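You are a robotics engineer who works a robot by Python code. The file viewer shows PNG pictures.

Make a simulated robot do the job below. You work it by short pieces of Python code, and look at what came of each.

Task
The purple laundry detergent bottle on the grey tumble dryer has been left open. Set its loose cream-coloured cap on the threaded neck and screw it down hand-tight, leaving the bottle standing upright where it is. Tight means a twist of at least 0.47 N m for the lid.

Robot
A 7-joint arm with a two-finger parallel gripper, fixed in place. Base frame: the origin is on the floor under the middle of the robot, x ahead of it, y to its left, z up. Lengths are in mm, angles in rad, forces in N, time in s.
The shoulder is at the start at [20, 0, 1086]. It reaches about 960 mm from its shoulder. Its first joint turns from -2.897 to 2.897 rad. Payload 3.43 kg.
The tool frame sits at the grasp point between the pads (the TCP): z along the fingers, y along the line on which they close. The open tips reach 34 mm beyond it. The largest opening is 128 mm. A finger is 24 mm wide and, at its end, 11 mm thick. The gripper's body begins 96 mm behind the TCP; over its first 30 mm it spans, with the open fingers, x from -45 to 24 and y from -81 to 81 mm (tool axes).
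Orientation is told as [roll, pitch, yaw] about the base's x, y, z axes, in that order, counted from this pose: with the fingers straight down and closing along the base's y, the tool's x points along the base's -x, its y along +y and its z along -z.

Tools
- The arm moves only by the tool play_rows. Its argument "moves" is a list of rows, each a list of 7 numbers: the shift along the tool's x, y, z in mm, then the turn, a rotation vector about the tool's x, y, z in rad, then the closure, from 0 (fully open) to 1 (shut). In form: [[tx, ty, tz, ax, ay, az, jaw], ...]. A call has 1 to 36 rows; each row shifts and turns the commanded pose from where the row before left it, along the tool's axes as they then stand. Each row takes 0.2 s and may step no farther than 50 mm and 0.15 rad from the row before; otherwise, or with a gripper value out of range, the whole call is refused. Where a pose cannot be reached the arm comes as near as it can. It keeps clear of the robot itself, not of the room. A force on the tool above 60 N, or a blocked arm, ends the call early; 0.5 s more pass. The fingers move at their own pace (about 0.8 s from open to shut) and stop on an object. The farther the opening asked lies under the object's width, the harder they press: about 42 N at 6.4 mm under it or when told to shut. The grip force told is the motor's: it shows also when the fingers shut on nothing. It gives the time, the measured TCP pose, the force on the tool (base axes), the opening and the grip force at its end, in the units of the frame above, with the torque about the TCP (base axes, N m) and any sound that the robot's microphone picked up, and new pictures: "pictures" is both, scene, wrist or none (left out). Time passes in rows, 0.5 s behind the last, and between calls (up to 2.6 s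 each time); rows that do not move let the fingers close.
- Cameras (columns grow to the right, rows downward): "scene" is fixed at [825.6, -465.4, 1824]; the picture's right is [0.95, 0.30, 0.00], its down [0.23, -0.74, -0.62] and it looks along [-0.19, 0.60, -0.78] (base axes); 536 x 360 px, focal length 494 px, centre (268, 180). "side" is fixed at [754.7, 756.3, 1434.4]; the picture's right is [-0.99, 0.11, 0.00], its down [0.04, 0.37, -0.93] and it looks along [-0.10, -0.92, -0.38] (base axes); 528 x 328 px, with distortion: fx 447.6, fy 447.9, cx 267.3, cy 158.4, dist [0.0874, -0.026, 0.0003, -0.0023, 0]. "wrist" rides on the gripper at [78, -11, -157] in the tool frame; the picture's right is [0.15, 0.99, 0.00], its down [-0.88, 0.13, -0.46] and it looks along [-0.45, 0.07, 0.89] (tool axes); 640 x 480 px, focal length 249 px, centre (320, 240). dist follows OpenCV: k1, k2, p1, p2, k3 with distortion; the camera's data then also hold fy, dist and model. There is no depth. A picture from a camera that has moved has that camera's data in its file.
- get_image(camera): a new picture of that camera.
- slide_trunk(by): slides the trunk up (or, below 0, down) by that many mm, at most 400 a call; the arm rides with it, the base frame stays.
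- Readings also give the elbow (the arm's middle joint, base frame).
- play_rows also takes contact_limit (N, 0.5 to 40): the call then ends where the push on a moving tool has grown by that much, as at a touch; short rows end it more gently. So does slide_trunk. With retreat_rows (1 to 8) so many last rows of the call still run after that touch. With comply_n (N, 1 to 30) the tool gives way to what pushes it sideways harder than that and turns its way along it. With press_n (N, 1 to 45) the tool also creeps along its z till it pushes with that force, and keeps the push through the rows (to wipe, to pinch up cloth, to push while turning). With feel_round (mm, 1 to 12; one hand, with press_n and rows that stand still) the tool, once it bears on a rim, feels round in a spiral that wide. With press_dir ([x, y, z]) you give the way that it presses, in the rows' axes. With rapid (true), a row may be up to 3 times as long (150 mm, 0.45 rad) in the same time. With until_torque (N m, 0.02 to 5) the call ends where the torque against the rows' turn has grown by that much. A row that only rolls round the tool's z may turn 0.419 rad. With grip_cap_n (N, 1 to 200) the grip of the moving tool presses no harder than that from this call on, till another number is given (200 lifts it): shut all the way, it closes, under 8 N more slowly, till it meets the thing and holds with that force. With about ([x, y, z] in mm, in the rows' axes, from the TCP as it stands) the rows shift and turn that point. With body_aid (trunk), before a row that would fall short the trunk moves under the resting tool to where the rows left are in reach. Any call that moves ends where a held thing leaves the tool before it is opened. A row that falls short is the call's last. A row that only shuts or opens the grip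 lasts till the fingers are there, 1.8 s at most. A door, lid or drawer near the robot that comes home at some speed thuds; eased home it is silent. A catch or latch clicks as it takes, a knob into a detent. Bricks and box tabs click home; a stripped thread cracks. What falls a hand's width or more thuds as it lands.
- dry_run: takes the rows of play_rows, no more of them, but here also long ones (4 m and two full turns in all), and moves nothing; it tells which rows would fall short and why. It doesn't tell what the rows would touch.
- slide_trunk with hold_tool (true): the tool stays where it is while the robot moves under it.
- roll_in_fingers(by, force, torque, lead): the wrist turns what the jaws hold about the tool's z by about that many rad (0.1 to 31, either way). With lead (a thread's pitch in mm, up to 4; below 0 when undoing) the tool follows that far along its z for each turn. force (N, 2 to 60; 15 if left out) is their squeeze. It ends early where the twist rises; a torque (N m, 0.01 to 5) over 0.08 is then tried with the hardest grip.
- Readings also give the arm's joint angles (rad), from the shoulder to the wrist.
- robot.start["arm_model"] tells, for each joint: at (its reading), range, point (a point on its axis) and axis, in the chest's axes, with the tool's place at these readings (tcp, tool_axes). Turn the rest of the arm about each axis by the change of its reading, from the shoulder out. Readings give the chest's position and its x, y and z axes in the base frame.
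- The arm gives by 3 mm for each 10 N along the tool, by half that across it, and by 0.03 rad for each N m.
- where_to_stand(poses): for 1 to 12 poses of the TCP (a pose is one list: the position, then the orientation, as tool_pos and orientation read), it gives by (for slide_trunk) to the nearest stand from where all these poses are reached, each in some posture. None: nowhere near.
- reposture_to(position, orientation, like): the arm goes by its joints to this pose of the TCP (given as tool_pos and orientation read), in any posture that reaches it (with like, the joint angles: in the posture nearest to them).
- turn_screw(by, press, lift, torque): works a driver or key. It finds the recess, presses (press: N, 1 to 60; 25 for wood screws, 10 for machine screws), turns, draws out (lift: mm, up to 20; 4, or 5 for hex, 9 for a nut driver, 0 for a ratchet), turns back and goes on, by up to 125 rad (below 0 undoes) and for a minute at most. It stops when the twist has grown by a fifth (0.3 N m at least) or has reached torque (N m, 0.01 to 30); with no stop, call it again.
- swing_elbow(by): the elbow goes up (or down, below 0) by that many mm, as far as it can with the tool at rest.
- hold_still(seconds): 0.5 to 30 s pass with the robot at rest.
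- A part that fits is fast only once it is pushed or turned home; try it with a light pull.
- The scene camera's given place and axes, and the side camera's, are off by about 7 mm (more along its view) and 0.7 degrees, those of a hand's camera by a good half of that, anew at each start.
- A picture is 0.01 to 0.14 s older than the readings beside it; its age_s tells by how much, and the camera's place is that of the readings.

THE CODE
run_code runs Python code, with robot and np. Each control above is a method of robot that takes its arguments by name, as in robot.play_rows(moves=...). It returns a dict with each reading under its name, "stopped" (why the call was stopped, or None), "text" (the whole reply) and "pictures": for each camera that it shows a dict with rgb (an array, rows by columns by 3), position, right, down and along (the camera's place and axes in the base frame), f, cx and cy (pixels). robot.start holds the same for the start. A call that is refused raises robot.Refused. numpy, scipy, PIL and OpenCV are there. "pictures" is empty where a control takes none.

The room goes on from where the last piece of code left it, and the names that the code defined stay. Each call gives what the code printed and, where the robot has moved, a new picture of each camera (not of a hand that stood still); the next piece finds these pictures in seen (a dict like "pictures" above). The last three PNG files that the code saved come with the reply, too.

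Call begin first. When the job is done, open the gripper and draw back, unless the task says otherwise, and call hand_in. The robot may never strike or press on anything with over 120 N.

Request:
begin()

```text
The code runs in /workdir/runs/start0.
time_s: 0.0
tool_pos: [455.9, -206.2, 1271.6]
orientation: [0.0, 0.0, 0.002]
ft_force: [-0.4, -0.4, 0.6]
torque: [0.04, 0.0, 0.05]
gripper_width: 128.0
finger_force: 0.1
joint angles: [0.417, 0.316, -0.037, 1.054, 0.012, 1.772, -0.45]
elbow: [151.1, -60.6, 1419.3]
trunk travel left (down, up): [-150.0, 174.0]
chest position: [0.3, 0.2, 1084.6]
chest axes: [[1.0, 0.0004, 0.0], [-0.0004, 1.0, 0.0], [0.0, 0.0, 1.0]]
at 0 s; pictures: scene, wrist, side
```

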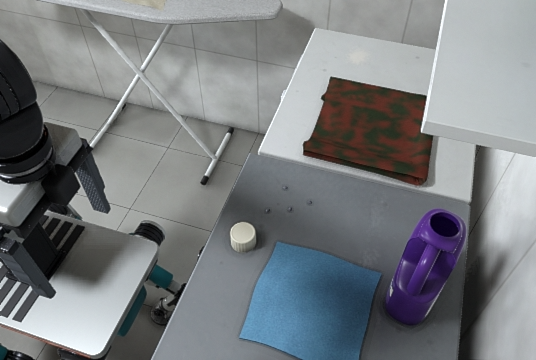

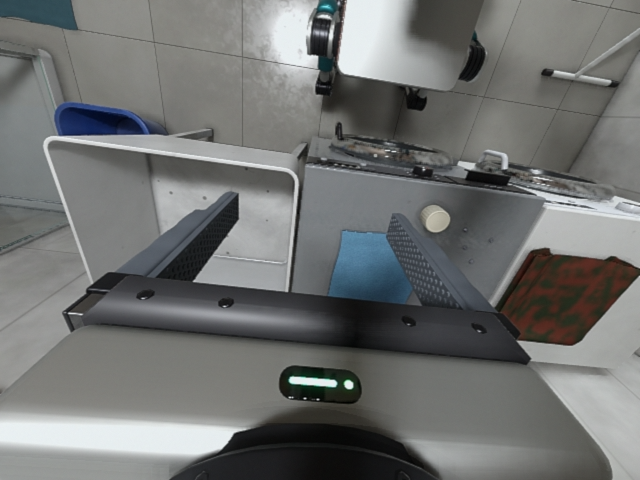

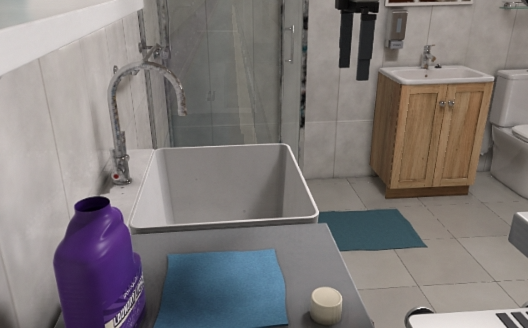

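```python
import numpy as np, cv2
from PIL import Image
S=robot.start
print(S.keys())
for k,v in S['pictures'].items():
    print(k,{a:b for a,b in v.items() if a!='rgb'})
print(S['arm_model'])
def crop(p,box,name,s=6):
    im=Image.fromarray(p['rgb']).crop(box); im=im.resize((im.width*s,im.height*s),Image.BICUBIC); im.save(name)
crop(S['pictures']['scene'],(200,180,500,360),'a.png',4)
crop(S['pictures']['side'],(30,170,380,328),'b.png',4)
```

```text
dict_keys(['stopped', 'text', 'time_s', 'tool_pos', 'orientation', 'ft_force', 'torque', 'gripper_width', 'finger_force', 'joint angles', 'elbow', 'trunk travel left (down, up)', 'chest position', 'chest axes', 'pictures', 'arm_model'])
scene {'position': array([ 825.6, -465.4, 1824. ]), 'right': array([0.9537, 0.3006, 0.    ]), 'down': array([ 0.2347, -0.7447, -0.6248]), 'along': array([-0.1878,  0.5959, -0.7808]), 'f': 494.5, 'cx': 268.0, 'cy': 180.0, 'age_s': 0.043}
wrist {'position': array([ 379.2, -217.7, 1426.6]), 'right': array([-1.468e-01,  9.892e-01,  6.000e-04]), 'down': array([0.8808, 0.1305, 0.4551]), 'along': array([ 0.4501,  0.0673, -0.8904]), 'f': 248.9, 'cx': 320.0, 'cy': 240.0, 'age_s': 0.024}
side {'position': array([ 754.7,  756.3, 1434.4]), 'right': array([-0.9936,  0.1127,  0.    ]), 'down': array([ 0.0425,  0.3745, -0.9262]), 'along': array([-0.1044, -0.9203, -0.3769]), 'f': 447.6, 'cx': 267.3, 'cy': 158.4, 'fy': 447.9, 'dist': array([ 0.0874, -0.026 ,  0.0003, -0.0023,  0.    ]), 'model': 'radial', 'age_s': 0.035}
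{'at': [0.41731, 0.31608, -0.03613, 1.05418, 0.01152, 1.77151, -0.44995], 'range': [[-2.86234, 2.86234], [-1.46608, 2.05949], [-2.56563, 2.56563], [0.03491, 2.56563], [-2.86234, 2.86234], [-2.00713, 2.00713], [-3.00197, 3.00197]], 'point': [[20.0, 0.0, -150.0], [20.0, 0.0, 0.0], [50.7, -13.6, 102.6], [153.1, -60.4, 331.0], [245.6, -104.6, 388.6], [455.7, -205.9, 436.0], [455.7, -205.9, 366.0]], 'axis': [[0.0, 0.0, -1.0], [0.4054, 0.9142, 0.0], [0.2842, -0.126, 0.9504], [0.4364, 0.8997, -0.0112], [0.8826, -0.4257, 0.1993], [0.4344, 0.9007, 0.0001], [0.0, 0.0001, -1.0]], 'slides': [False, False, False, False, False, False, False], 'tcp': [455.7, -205.9, 185.0], 'tool_axes': [[-1.0, -0.0005, 0.0], [-0.0005, 1.0, 0.0001], [0.0, 0.0001, -1.0]]}
at 0 s; pictures: a.png, b.png
```

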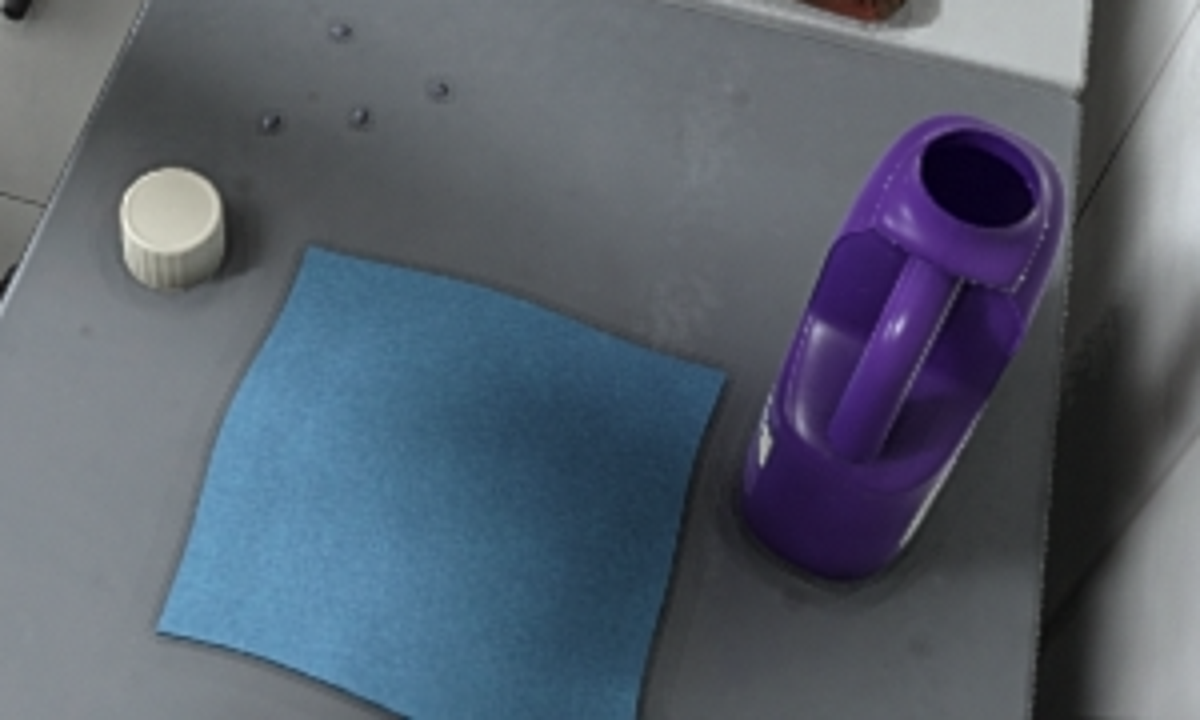

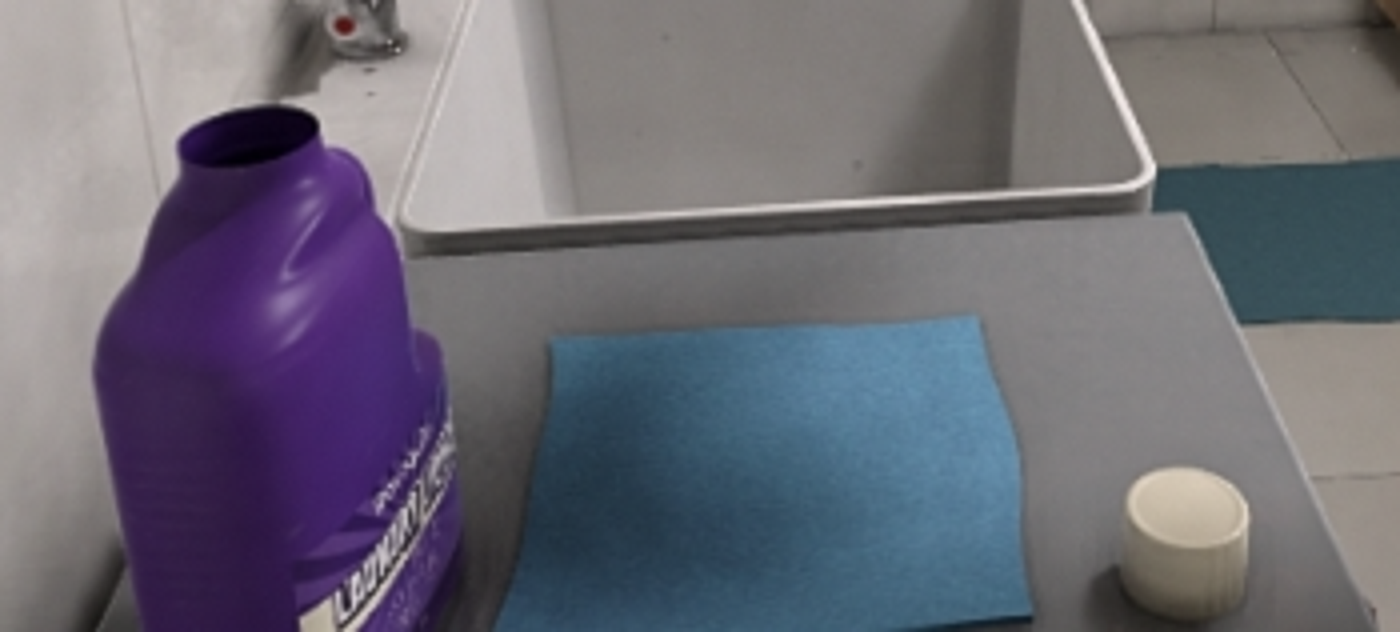

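```python
def ray(p,u,v):
    fx=p['f'];fy=p.get('fy',fx)
    if 'dist' in p:
        K=np.array([[fx,0,p['cx']],[0,fy,p['cy']],[0,0,1.]])
        x,y=cv2.undistortPoints(np.array([[[u,v]]],float),K,np.array(p['dist']))[0,0]
    else: x=(u-p['cx'])/fx;y=(v-p['cy'])/fy
    d=x*p['right']+y*p['down']+p['along']; return np.array(p['position'],float),d/np.linalg.norm(d)
def tri(obs):
    A=np.zeros((3,3));b=np.zeros(3);rs=[ray(*o) for o in obs]
    for o,d in rs:
        M=np.eye(3)-np.outer(d,d);A+=M;b+=M@o
    X=np.linalg.solve(A,b)
    return X.round(1),[round(np.linalg.norm(np.cross(X-o,d)),1) for o,d in rs]
def onz(p,u,v,z):
    o,d=ray(p,u,v);return o+d*(z-o[2])/d[2]
def proj(p,X):
    X=np.atleast_2d(X)-p['position'];x=X@p['right']/(X@p['along']);y=X@p['down']/(X@p['along'])
    if 'dist' in p:
        k1,k2,p1,p2,k3=p['dist'];r2=x*x+y*y;k=1+k1*r2+k2*r2**2+k3*r2**3
        x,y=x*k+2*p1*x*y+p2*(r2+2*x*x),y*k+p1*(r2+2*y*y)+2*p2*x*y
    return np.c_[x*p['f']+p['cx'],y*p.get('fy',p['f'])+p['cy']]
P0=S['pictures'];sc,si,wr=P0['scene'],P0['side'],P0['wrist']
print('cap',tri([(sc,243.2,232),(si,326.7,296.3)]),tri([(sc,243.2,232),(si,326.7,296.3),(wr,438,221)]))
print('neck',tri([(sc,444.3,224.5),(si,92.3,204)]))
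print('cloth',tri([(sc,240,338),(si,274.5,249)]),tri([(sc,277,241.5),(si,288,323.5)]))
for z in (850,):
    for uv in [(252,153),(470,204),(152,358),(458,358),(408,324),(386,305),(425,318)]: print(uv,onz(sc,*uv,z))
# shelf
for z in (1400,1500,1600):
    print(z,onz(sc,421,131,z),onz(sc,445,0,z),onz(sc,536,150,z))
```

```text
cap (array([579.7,  96.2, 881.7]), [np.float64(10.8), np.float64(10.8)]) (array([574.6,  96.1, 877.1]), [np.float64(14.8), np.float64(8.3), np.float64(8.7)])
neck (array([ 967.8,   84.8, 1095.8]), [np.float64(8.6), np.float64(8.6)])
cloth (array([ 648.3, -123.9,  844.2]), [np.float64(10.5), np.float64(10.5)]) (array([654.1, 115.9, 845.1]), [np.float64(10.3), np.float64(10.3)])
(252, 153) [523.65989448 352.26304992 850.        ]
(470, 204) [1081.57645131  354.20795217  850.        ]
(152, 358) [ 508.87236427 -216.18833568  850.        ]
(458, 358) [1080.42501206  -36.03868073  850.        ]
(408, 324) [977.91168543   4.17179283 850.        ]
(386, 305) [928.42688964  31.99253016 850.        ]
(425, 318) [1009.64972307   27.65058794  850.        ]
1400 [ 875.15590587  -15.56064681 1400.        ] [ 877.80450107  281.3289111  1400.        ] [1005.28618386   -6.52916429 1400.        ]
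1500 [ 863.46819222 -121.65483389 1500.        ] [ 865.49211874  105.21360188 1500.        ] [ 962.90736691 -114.75341799 1500.        ]
1600 [ 851.78047857 -227.74902096 1600.        ] [ 853.17973641  -70.90170734 1600.        ] [ 920.52854996 -222.9776717  1600.        ]
at 0 s; pictures: none, as the robot has not moved
```

```python
from scipy.spatial.transform import Rotation as Rot
R0=np.diag([-1.,1,-1])
def o2R(o): return Rot.from_euler('xyz',o).as_matrix()@R0
def R2o(R): return Rot.from_matrix(R@R0).as_euler('xyz')
crop(si,(0,0,200,120),'a.png',5)
crop(sc,(380,0,536,200),'b.png',4)
for pitch in (0,-0.6,-1.0,-1.2,-1.4,-1.57):
    for x in (968,948,928):
        r=robot.where_to_stand(poses=[[x,85,1110,0,pitch,0.09]])
        print(pitch,x,r['text'][:200].replace('\n',' | '))
```

```text
0 968 by: None
0 948 by: None
0 928 by: None
-0.6 968 by: None
-0.6 948 by: None
-0.6 928 by: None
-1.0 968 by: None
-1.0 948 by: None
-1.0 928 by: None
-1.2 968 by: None
-1.2 948 by: None
-1.2 928 by: None
-1.4 968 by: None
-1.4 948 by: None
-1.4 928 by: 0.0
-1.57 968 by: None
-1.57 948 by: None
-1.57 928 by: 0.0
at 0 s; pictures: scene, wrist, side, a.png, b.png
```

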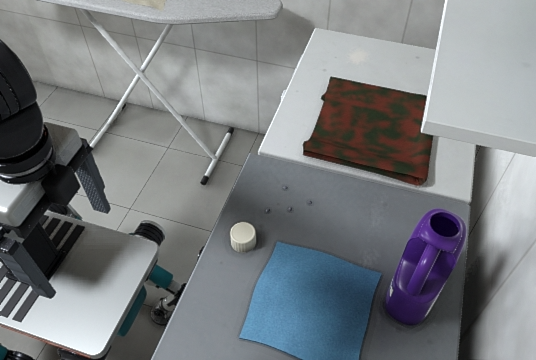

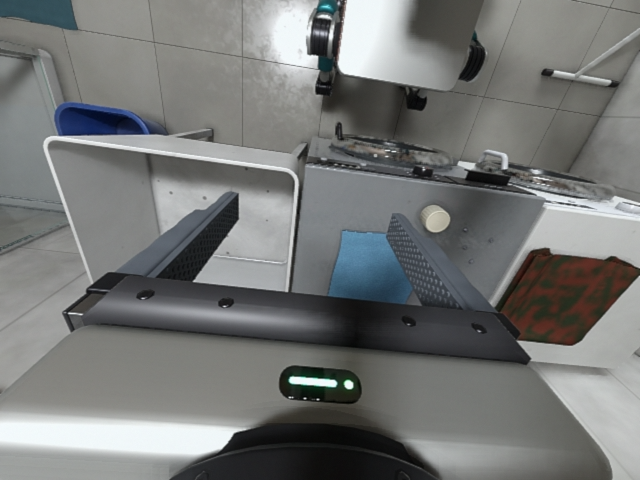

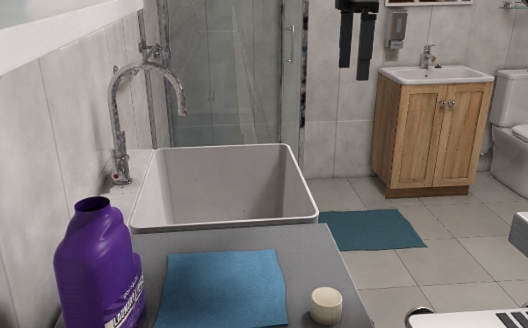

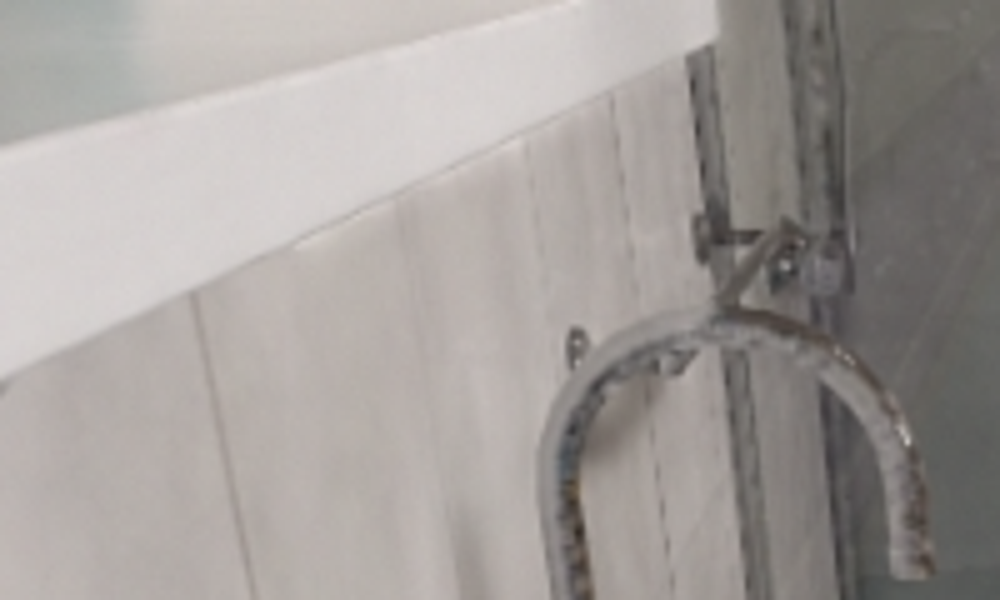

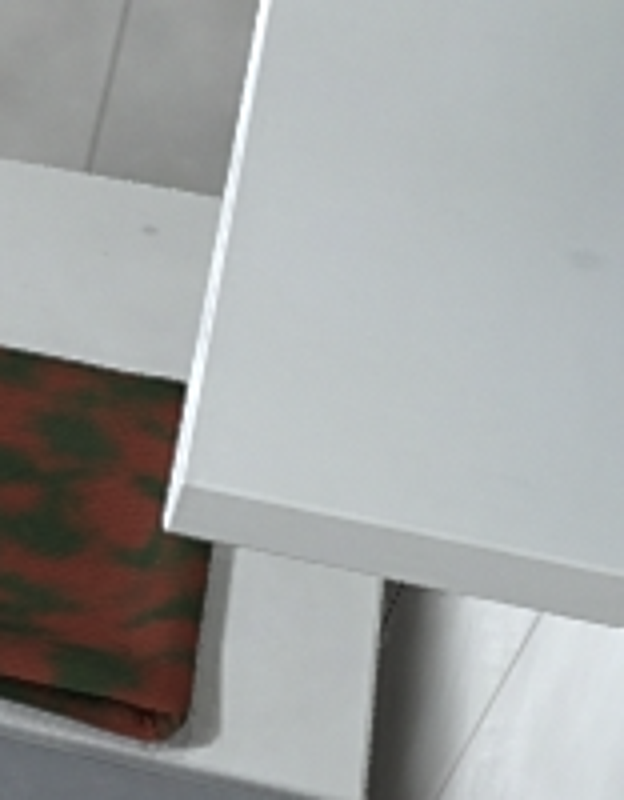

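```python
print('shelf corner',tri([(sc,421.3,132.5),(si,143.5,8)]))
AM=S['arm_model']
def fk(q,chest=np.array([0.3,0.2,1084.6]),all=False):
    T=np.eye(4);pts=[]
    for i in range(7):
        a=np.array(AM['axis'][i]);a=a/np.linalg.norm(a);p=np.array(AM['point'][i])
        pts.append((T@np.r_[p,1])[:3]+chest)
        Rm=Rot.from_rotvec(a*(q[i]-AM['at'][i])).as_matrix()
        Ti=np.eye(4);Ti[:3,:3]=Rm;Ti[:3,3]=p-Rm@p;T=T@Ti
    pos=(T@np.r_[AM['tcp'],1])[:3]+chest
    R=T[:3,:3]@np.array(AM['tool_axes']).T
    return (pos,R,pts) if all else (pos,R)
for e in (0.035,0.1,0.2,0.3,0.4):
    p,R,pts=fk([0,np.pi/2,0,e,0,0,0],all=True);print(e,p.round(1),np.round(pts[5],1),np.linalg.norm(pts[5]-pts[1]).round(1),R2o(R).round(3))
ST={'r':S}
def cur():
    r=ST['r'];return np.array(r['tool_pos'],float),o2R(r['orientation'])
def mkrows(p0,Ra,p1,Rb,jaw,step=30,astep=0.1,n=None):
    rv=Rot.from_matrix(Ra.T@Rb).as_rotvec();d=np.array(p1,float)-p0
    if n is None:n=max(1,int(np.ceil(max(np.linalg.norm(d)/step,np.linalg.norm(rv)/astep))))
    rows=[];R=Ra.copy()
    for i in range(n):
        rows.append(list(R.T@d/n)+list(rv/n)+[jaw]);R=R@Rot.from_rotvec(rv/n).as_matrix()
    return [[float(x) for x in r] for r in rows]
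p,R=cur()
rows=mkrows(p,R,[720,60,1230],o2R([0,-1.1,0.08]),0)
print(len(rows));print(robot.dry_run(moves=rows)['text'])
```

```text
shelf corner (array([ 869.8,   -6.1, 1386. ]), [np.float64(7.7), np.float64(7.7)])
0.035 [9.8220e+02 1.0000e-01 1.0634e+03] [7.3130e+02 2.0000e-01 1.0722e+03] 711.1 [ 0.005 -1.536 -0.005]
0.1 [9.8190e+02 1.0000e-01 1.0243e+03] [7.3210e+02 2.0000e-01 1.0494e+03] 712.7 [ 0.002 -1.471 -0.002]
0.2 [9.765e+02 1.000e-01 9.644e+02] [7.3050e+02 2.0000e-01 1.0143e+03] 713.6 [ 1.000e-03 -1.371e+00 -1.000e-03]
0.3 [9.651e+02 1.000e-01 9.053e+02] [7.253e+02 2.000e-01 9.795e+02] 712.8 [ 1.000e-03 -1.271e+00 -1.000e-03]
0.4 [9.478e+02 1.000e-01 8.476e+02] [7.167e+02 2.000e-01 9.454e+02] 710.1 [ 0.000e+00 -1.171e+00 -1.000e-03]
13
every row is in reach
at 0 s; pictures: scene, wrist, side
```

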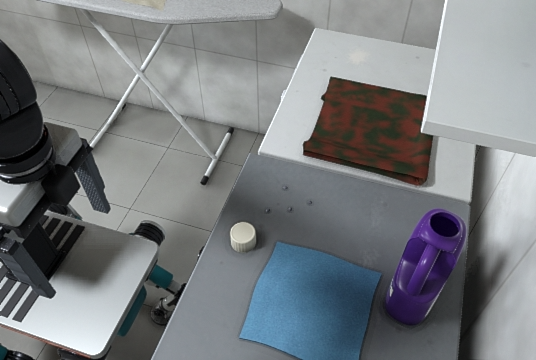

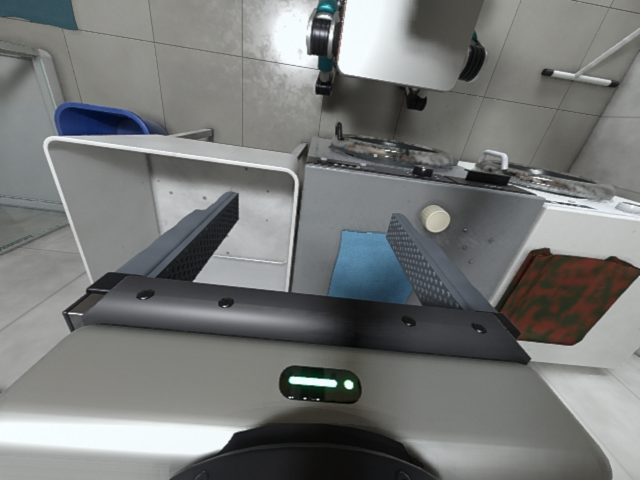

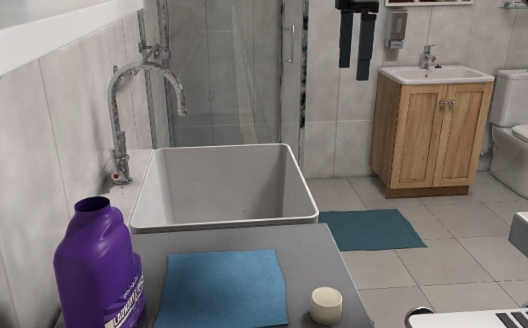

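```python
LOG=[]
def show(r):
    ST['r']=r
    print({k:(np.round(r[k],3).tolist() if r.get(k) is not None and k!='stopped' else r.get(k)) for k in ['stopped','tool_pos','orientation','ft_force','torque','gripper_width','finger_force','joint angles','chest position']})
def snap(tag):
    d={'tag':tag,'pose':cur(),'q':ST['r']['joint angles'],'w':ST['r']['gripper_width']}
    for c in ('wrist','scene','side'):
        d[c]=robot.get_image(camera=c)['pictures'][c]
    LOG.append(d);print('snap',len(LOG)-1,tag);return d
def go(pos,o,jaw,step=30,astep=0.1,hold=1,**kw):
    p,R=cur();Rb=o2R(o) if np.ndim(o)==1 else o
    rows=mkrows(p,R,pos,Rb,jaw,step,astep)+[[0,0,0,0,0,0,jaw]]*hold
    t=robot.dry_run(moves=rows)['text']
    if 'every row is in reach' not in t:
        print('NOT MOVED:',t);return None
    r=robot.play_rows(moves=rows,**kw);show(r);return r
snap('start')
r=go([720,60,1230],[0,-1.1,0.08],0)
print(r['text'])
snap('v1');
```

```text
snap 0 start
{'stopped': None, 'tool_pos': [719.4, 58.7, 1230.1], 'orientation': [-0.004, -1.102, 0.081], 'ft_force': [0.1, -0.5, 0.5], 'torque': [0.02, 0.02, -0.03], 'gripper_width': 128.0, 'finger_force': 0.0, 'joint angles': [-0.075, 0.283, 0.014, 1.614, -0.08, 0.143, 0.08], 'chest position': [0.3, 0.2, 1084.6]}
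time_s: 3.1
tool_pos: [719.4, 58.7, 1230.1]
orientation: [-0.004, -1.102, 0.081]
ft_force: [0.1, -0.5, 0.5]
torque: [0.02, 0.02, -0.03]
gripper_width: 128.0
finger_force: 0.0
joint angles: [-0.075, 0.283, 0.014, 1.614, -0.08, 0.143, 0.08]
elbow: [155.0, 10.2, 1423.0]
joints allow a turn about the tool's z of: [4.014, -4.014]
trunk travel left (down, up): [-150.0, 174.0]
chest position: [0.3, 0.2, 1084.6]
chest axes: [[1.0, 0.0, 0.0], [0.0, 1.0, 0.0], [0.0, 0.0, 1.0]]
snap 1 v1
at 3 s; pictures: scene, wrist, side
```

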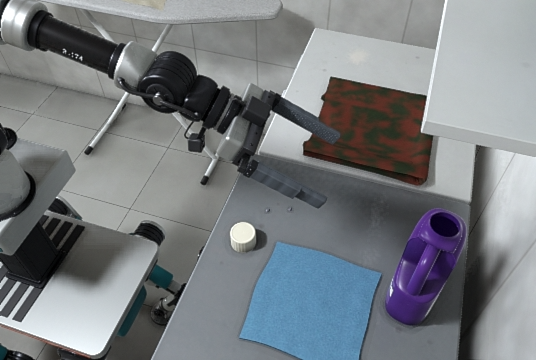

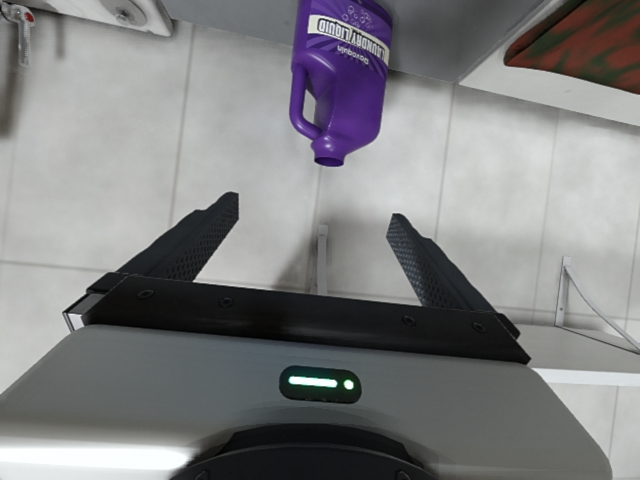

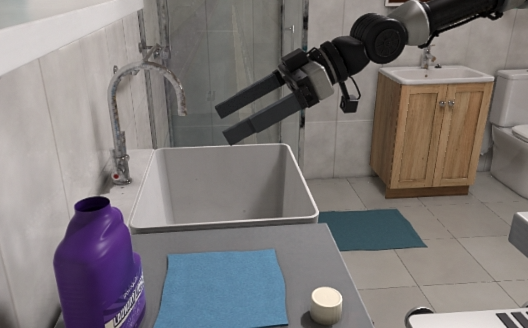

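```python
go([800,-90,1200],[0,-1.1,0.55],0);snap('v2')
go([780,70,1220],[0,-1.1,0.0],0)
go([790,230,1200],[0,-1.1,-0.4],0);snap('v3')
go([790,75,1200],[0,-1.2,0.08],0)
go([860,80,1150],[0,-1.2,0.09],0);snap('v4')
im=np.hstack([LOG[2]['wrist']['rgb'],LOG[3]['wrist']['rgb']]);Image.fromarray(im).save('a.png')
```

```text
{'stopped': None, 'tool_pos': [801.6, -92.3, 1200.2], 'orientation': [0.009, -1.1, 0.544], 'ft_force': [0.0, -0.4, 0.7], 'torque': [0.03, 0.03, -0.01], 'gripper_width': 128.0, 'finger_force': 0.0, 'joint angles': [0.726, 0.902, 0.916, 0.937, 0.168, 0.719, -0.986], 'chest position': [0.1, -0.6, 1087.0]}
snap 2 v2
{'stopped': None, 'tool_pos': [781.1, 74.4, 1218.4], 'orientation': [-0.01, -1.102, 0.004], 'ft_force': [-0.5, -0.2, 0.4], 'torque': [-0.01, -0.01, -0.04], 'gripper_width': 128.0, 'finger_force': 0.0, 'joint angles': [-0.283, 0.48, -0.213, 1.368, -0.202, 0.211, 0.325], 'chest position': [0.1, 0.3, 1085.4]}
{'stopped': None, 'tool_pos': [786.0, 227.3, 1202.0], 'orientation': [0.01, -1.097, -0.406], 'ft_force': [0.4, -0.5, 0.1], 'torque': [-0.02, -0.05, 0.03], 'gripper_width': 128.0, 'finger_force': 0.0, 'joint angles': [-0.806, 0.93, -0.796, 0.796, -0.255, 0.808, 1.031], 'chest position': [0.0, 0.2, 1085.4]}
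snap 3 v3
{'stopped': None, 'tool_pos': [792.0, 76.8, 1199.3], 'orientation': [-0.009, -1.198, 0.088], 'ft_force': [0.3, -0.5, -0.3], 'torque': [0.02, 0.03, -0.01], 'gripper_width': 128.0, 'finger_force': 0.0, 'joint angles': [-0.178, 0.497, -0.096, 1.449, -0.41, -0.002, 0.454], 'chest position': [0.1, 0.1, 1085.4]}
{'stopped': None, 'tool_pos': [861.8, 80.1, 1151.9], 'orientation': [-0.006, -1.203, 0.098], 'ft_force': [-0.3, -0.7, -0.7], 'torque': [0.03, -0.03, -0.02], 'gripper_width': 128.0, 'finger_force': 0.1, 'joint angles': [-0.087, 0.742, 0.016, 1.178, -0.428, 0.023, 0.417], 'chest position': [0.2, 0.2, 1085.4]}
snap 4 v4
at 12 s; pictures: scene, wrist, side, a.png
```

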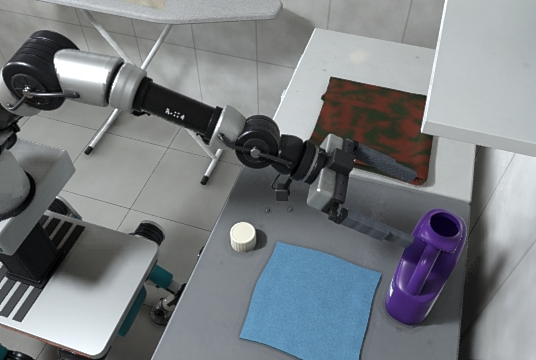

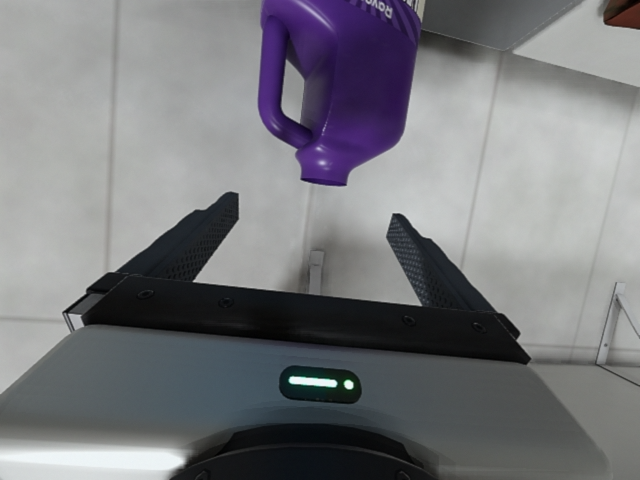

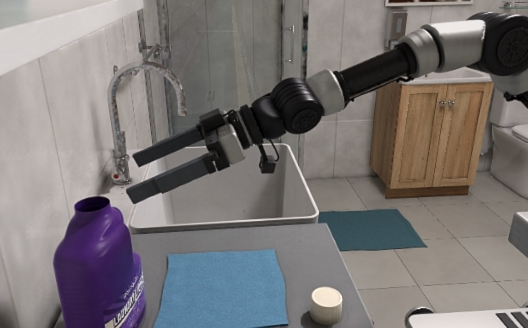

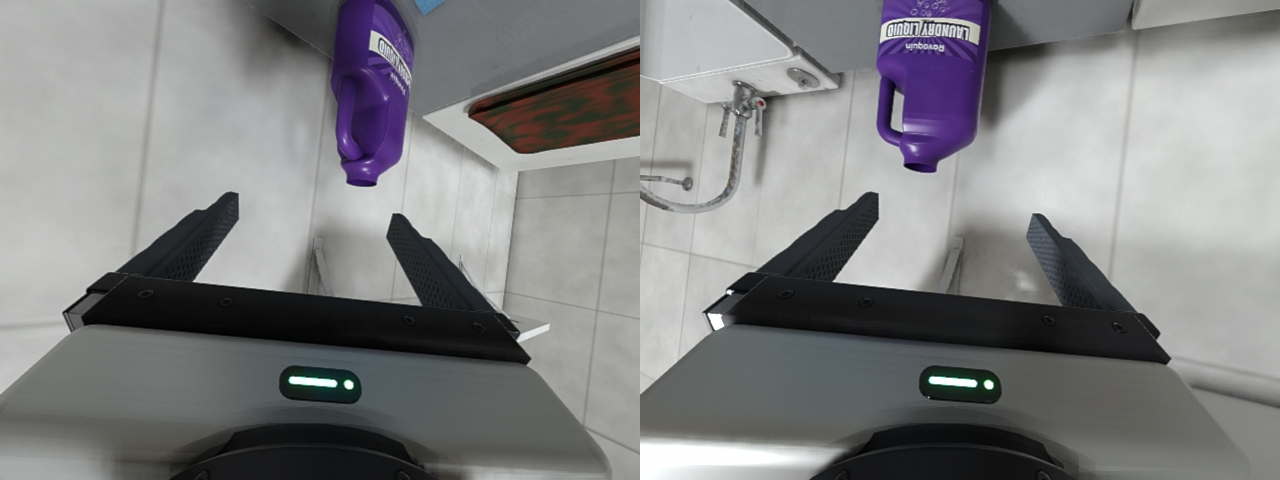

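```python
from PIL import ImageDraw
def zoom(p,c,h=32,s=10,grid=10,hv=None,gain=1.0):
    hv=hv or h
    x0,y0=int(c[0]-h),int(c[1]-hv)
    a=p['rgb']
    if gain!=1: a=(255*(a/255.)**(1/gain)).astype(np.uint8)
    im=Image.fromarray(a).crop((x0,y0,x0+2*h,y0+2*hv)).resize((2*h*s,2*hv*s),Image.BICUBIC)
    d=ImageDraw.Draw(im)
    for x in range((x0//grid+1)*grid,x0+2*h,grid):
        X=(x-x0)*s;d.line([(X,0),(X,10)],fill=(255,255,0));d.text((X+2,10),str(x),fill=(255,255,0))
        for y in range((y0//grid+1)*grid,y0+2*hv,grid):
            Y=(y-y0)*s;d.ellipse([X-1,Y-1,X+1,Y+1],fill=(0,255,0))
    for y in range((y0//grid+1)*grid,y0+2*hv,grid):
        Y=(y-y0)*s;d.line([(0,Y),(10,Y)],fill=(255,255,0));d.text((12,Y-5),str(y),fill=(255,255,0))
    return np.array(im)
def tile(ims,name,nc=2):
    while len(ims)%nc: ims=ims+[np.zeros_like(ims[0])]
    Image.fromarray(np.vstack([np.hstack(ims[i:i+nc]) for i in range(0,len(ims),nc)])).save(name)
tile([zoom(LOG[1]['wrist'],(329,158),hv=24),zoom(LOG[2]['wrist'],(361,178),hv=24),zoom(LOG[3]['wrist'],(280,164),hv=24),zoom(LOG[4]['wrist'],(324,172),hv=24)],'a.png')
```

```text
at 12 s; pictures: a.png
```

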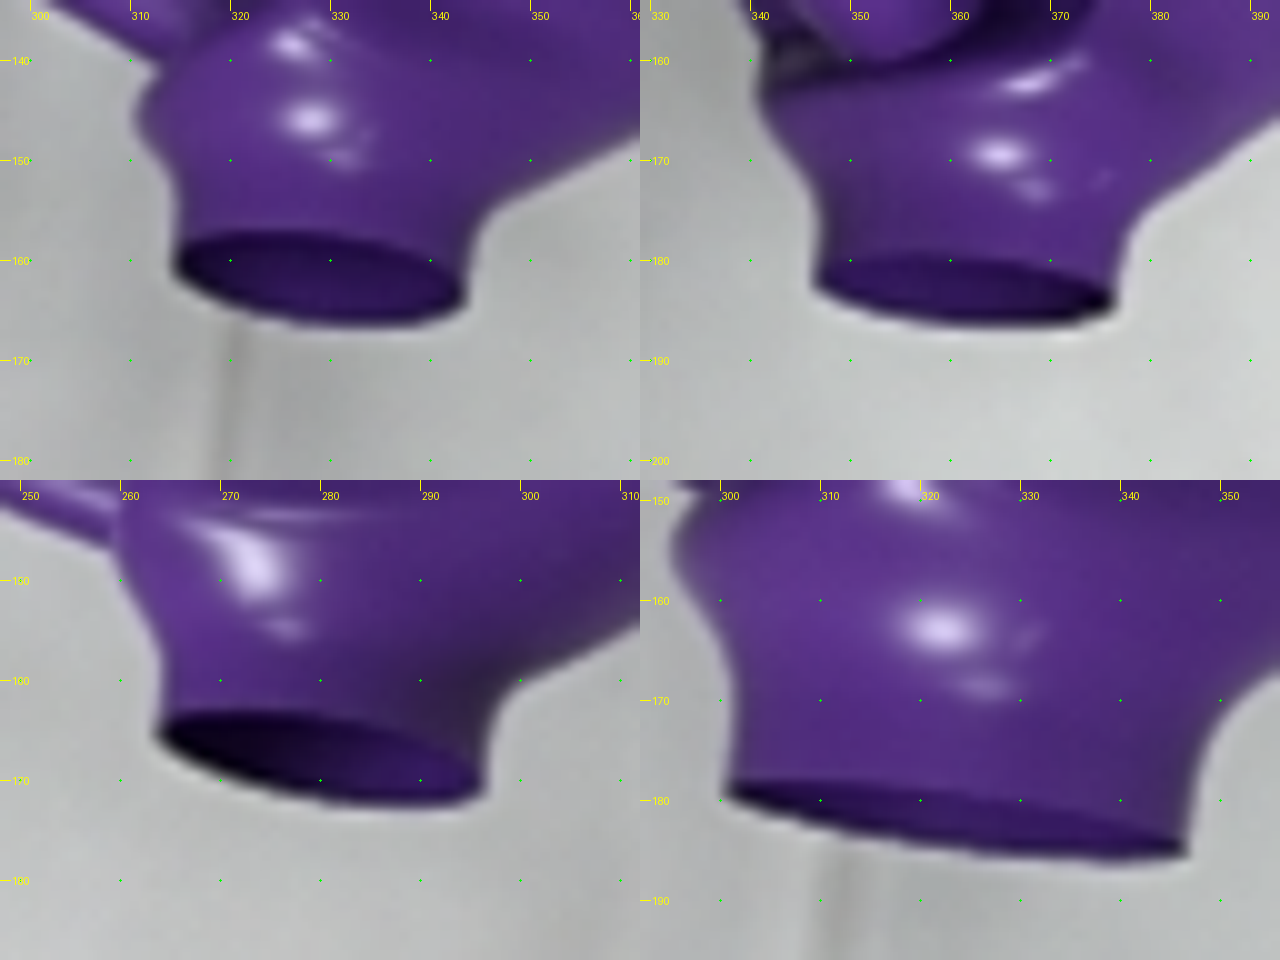

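```python
ends={1:((314.1,160.3),(343.7,163.7)),2:((346.2,181.8),(376.7,184.3)),3:((263.3,165.2),(296.7,170.7)),4:((300.2,179.1),(346.8,185.0))}
obs=[(LOG[i]['wrist'],*np.mean(e,0)) for i,e in ends.items()]
N,res=tri(obs);print(N,res)
for i,e in ends.items():
    p=LOG[i]['wrist'];o,a=ray(p,*e[0]);o,b=ray(p,*e[1]);print(i,np.linalg.norm(N-o)*np.linalg.norm(a-b))
print('dist from shoulder axis',np.hypot(N[0]-20,N[1]))
az=np.arctan2(N[1],N[0]-20);print('az',az)
p,R=cur()
for dy in (0,0.15,0.25,0.35):
  for rad in (920,930,940,950,960):
    tp=[20+rad*np.cos(az),rad*np.sin(az),1105]
    rows=mkrows(p,R,tp,o2R([0,-np.pi/2,az+dy]),0,n=8)
    print(dy,rad,robot.dry_run(moves=rows)['text'][:260].replace('\n',' | '))
```

```text
[ 959.4   89.4 1100. ] [np.float64(0.2), np.float64(0.4), np.float64(0.4), np.float64(0.6)]
1 49.826121570479216
2 49.789198727344115
3 51.14071058067809
4 50.55767901786897
dist from shoulder axis 943.6443821694696
az 0.09488137649588994
0 920 every row is in reach
0 930 every row is in reach
0 940 every row is in reach
0 950 every row is in reach
0 960 every row is in reach
0.15 920 every row is in reach
0.15 930 every row is in reach
0.15 940 every row is in reach
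0.15 950 every row is in reach
0.15 960 every row is in reach
0.25 920 every row is in reach
0.25 930 every row is in reach
0.25 940 every row is in reach
0.25 950 every row is in reach
0.25 960 would fall short: row 8 (row 8: the arm is stretched; short by 5.0 mm and 0.017 rad; no clear posture reaches the last pose from here; with body_aid the robot looks for a place from which the rows are in reach)
0.35 920 every row is in reach
0.35 930 every row is in reach
0.35 940 every row is in reach
0.35 950 would fall short: row 8 (row 8: the arm is stretched; short by 4.0 mm and 0.017 rad; no clear posture reaches the last pose from here; with body_aid the robot looks for a place from which the rows are in reach)
0.35 960 would fall short: row 8 (row 8: the arm is stretched; short by 13.0 mm and 0.052 rad; no clear posture reaches the last pose from here; with body_aid the robot looks for a place from which the rows are in reach)
at 12 s; pictures: scene, wrist, side
```

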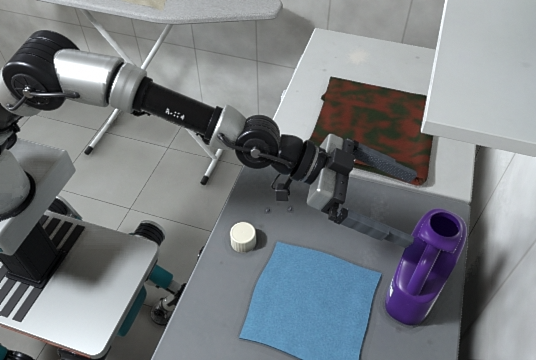

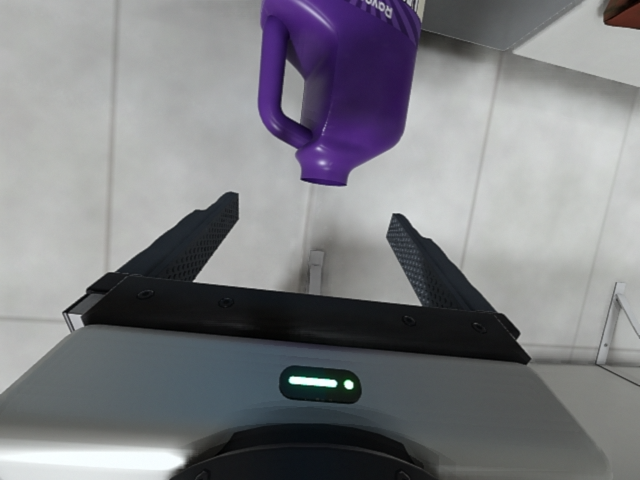

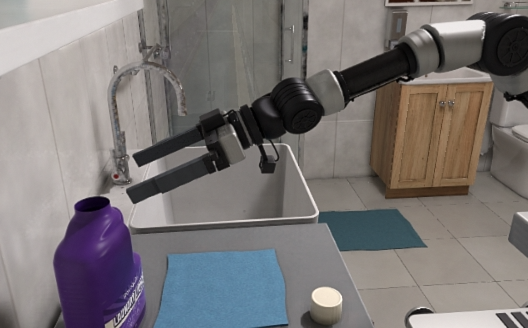

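```python
go([740,80,1150],[0,-1.0,0.09],0)
go([610,96,1000],[0,-0.2,0.1],0,astep=0.08);snap('c1')
go([560,96,960],[0,-0.7,0.1],0,astep=0.08);snap('c2')
tile([LOG[5]['wrist']['rgb'],LOG[6]['wrist']['rgb']],'a.png')
```

```text
{'stopped': None, 'tool_pos': [738.2, 81.6, 1146.1], 'orientation': [0.004, -0.997, 0.089], 'ft_force': [-0.1, 0.2, -0.5], 'torque': [0.0, -0.02, -0.02], 'gripper_width': 128.0, 'finger_force': 0.2, 'joint angles': [-0.051, 0.422, 0.091, 1.59, -0.4, 0.141, 0.389], 'chest position': [0.1, 0.2, 1085.4]}
{'stopped': None, 'tool_pos': [609.2, 95.7, 1001.5], 'orientation': [-0.001, -0.2, 0.096], 'ft_force': [0.0, -0.5, -0.6], 'torque': [-0.02, 0.01, 0.02], 'gripper_width': 128.0, 'finger_force': 0.0, 'joint angles': [0.033, 0.565, 0.288, 1.494, -0.222, 0.911, 0.222], 'chest position': [0.1, 0.2, 1085.4]}
snap 5 c1
{'stopped': None, 'tool_pos': [560.5, 94.4, 960.2], 'orientation': [0.009, -0.699, 0.096], 'ft_force': [0.1, -0.3, 0.2], 'torque': [0.0, -0.01, 0.01], 'gripper_width': 128.0, 'finger_force': 0.1, 'joint angles': [-0.487, 0.354, -0.323, 2.175, -0.496, -0.077, 0.632], 'chest position': [0.1, 0.2, 1085.4]}
snap 6 c2
at 18 s; pictures: scene, wrist, side, a.png
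```

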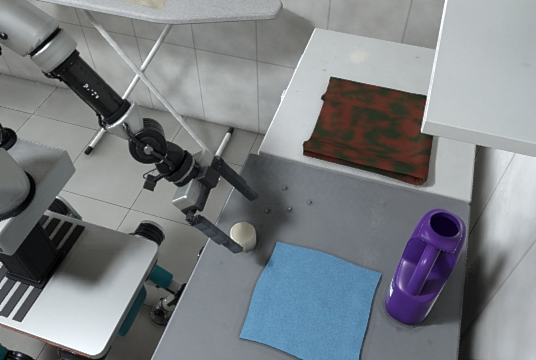

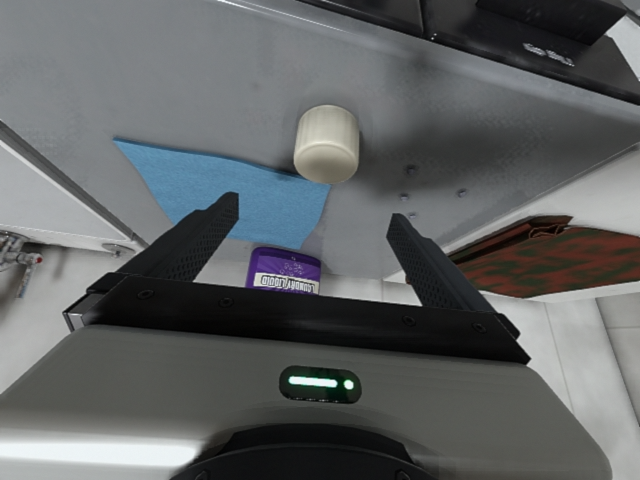

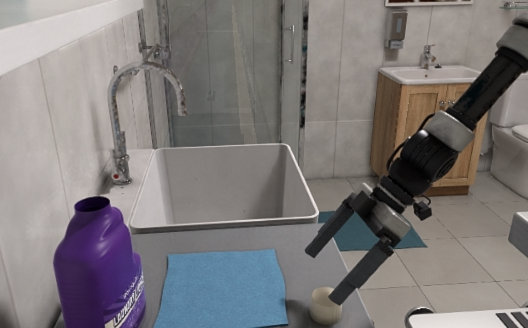

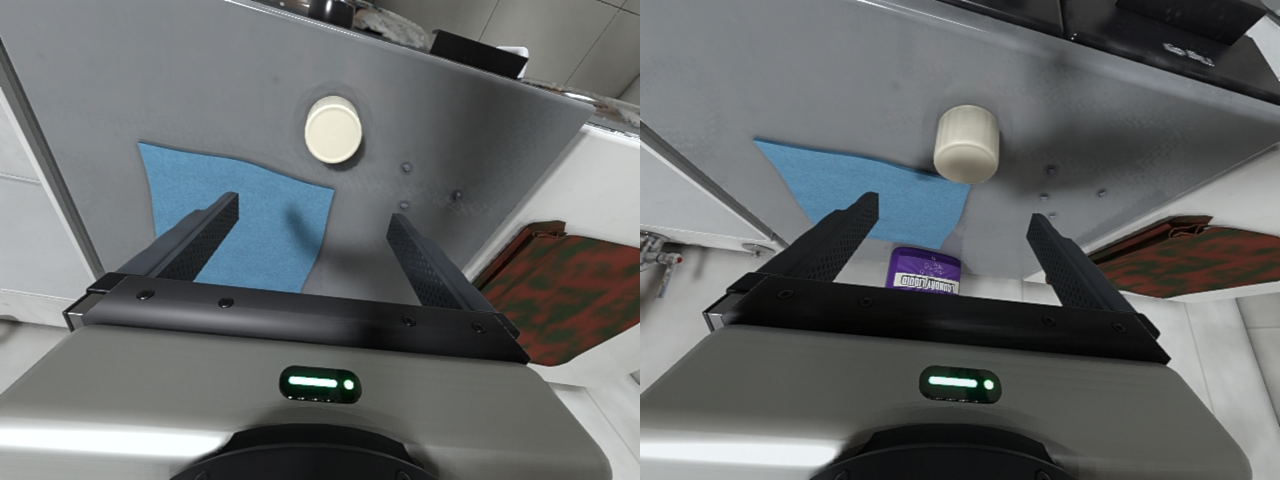

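```python
go([480,96,990],[0,-0.45,0.1],0,astep=0.08);snap('c3')
tile([zoom(LOG[5]['wrist'],(333,130),h=48,s=6,hv=48),zoom(LOG[6]['wrist'],(327,143),h=48,s=6,hv=48)],'a.png')
Image.fromarray(zoom(LOG[7]['wrist'],(380,130),h=200,s=3,hv=130,grid=20,gain=1.5)).save('b.png')
Image.fromarray(zoom(LOG[5]['wrist'],(440,80),h=200,s=3,hv=80,grid=20,gain=1.5)).save('c.png')
```

```text
{'stopped': None, 'tool_pos': [481.0, 98.2, 990.1], 'orientation': [-0.007, -0.452, 0.099], 'ft_force': [-0.5, 0.5, 0.4], 'torque': [-0.02, -0.04, -0.01], 'gripper_width': 128.0, 'finger_force': 0.0, 'joint angles': [-0.084, 0.154, 0.173, 2.203, -0.288, 0.353, 0.4], 'chest position': [0.2, 0.2, 1085.4]}
snap 7 c3
at 20 s; pictures: scene, wrist, side, a.png, b.png, c.png
```

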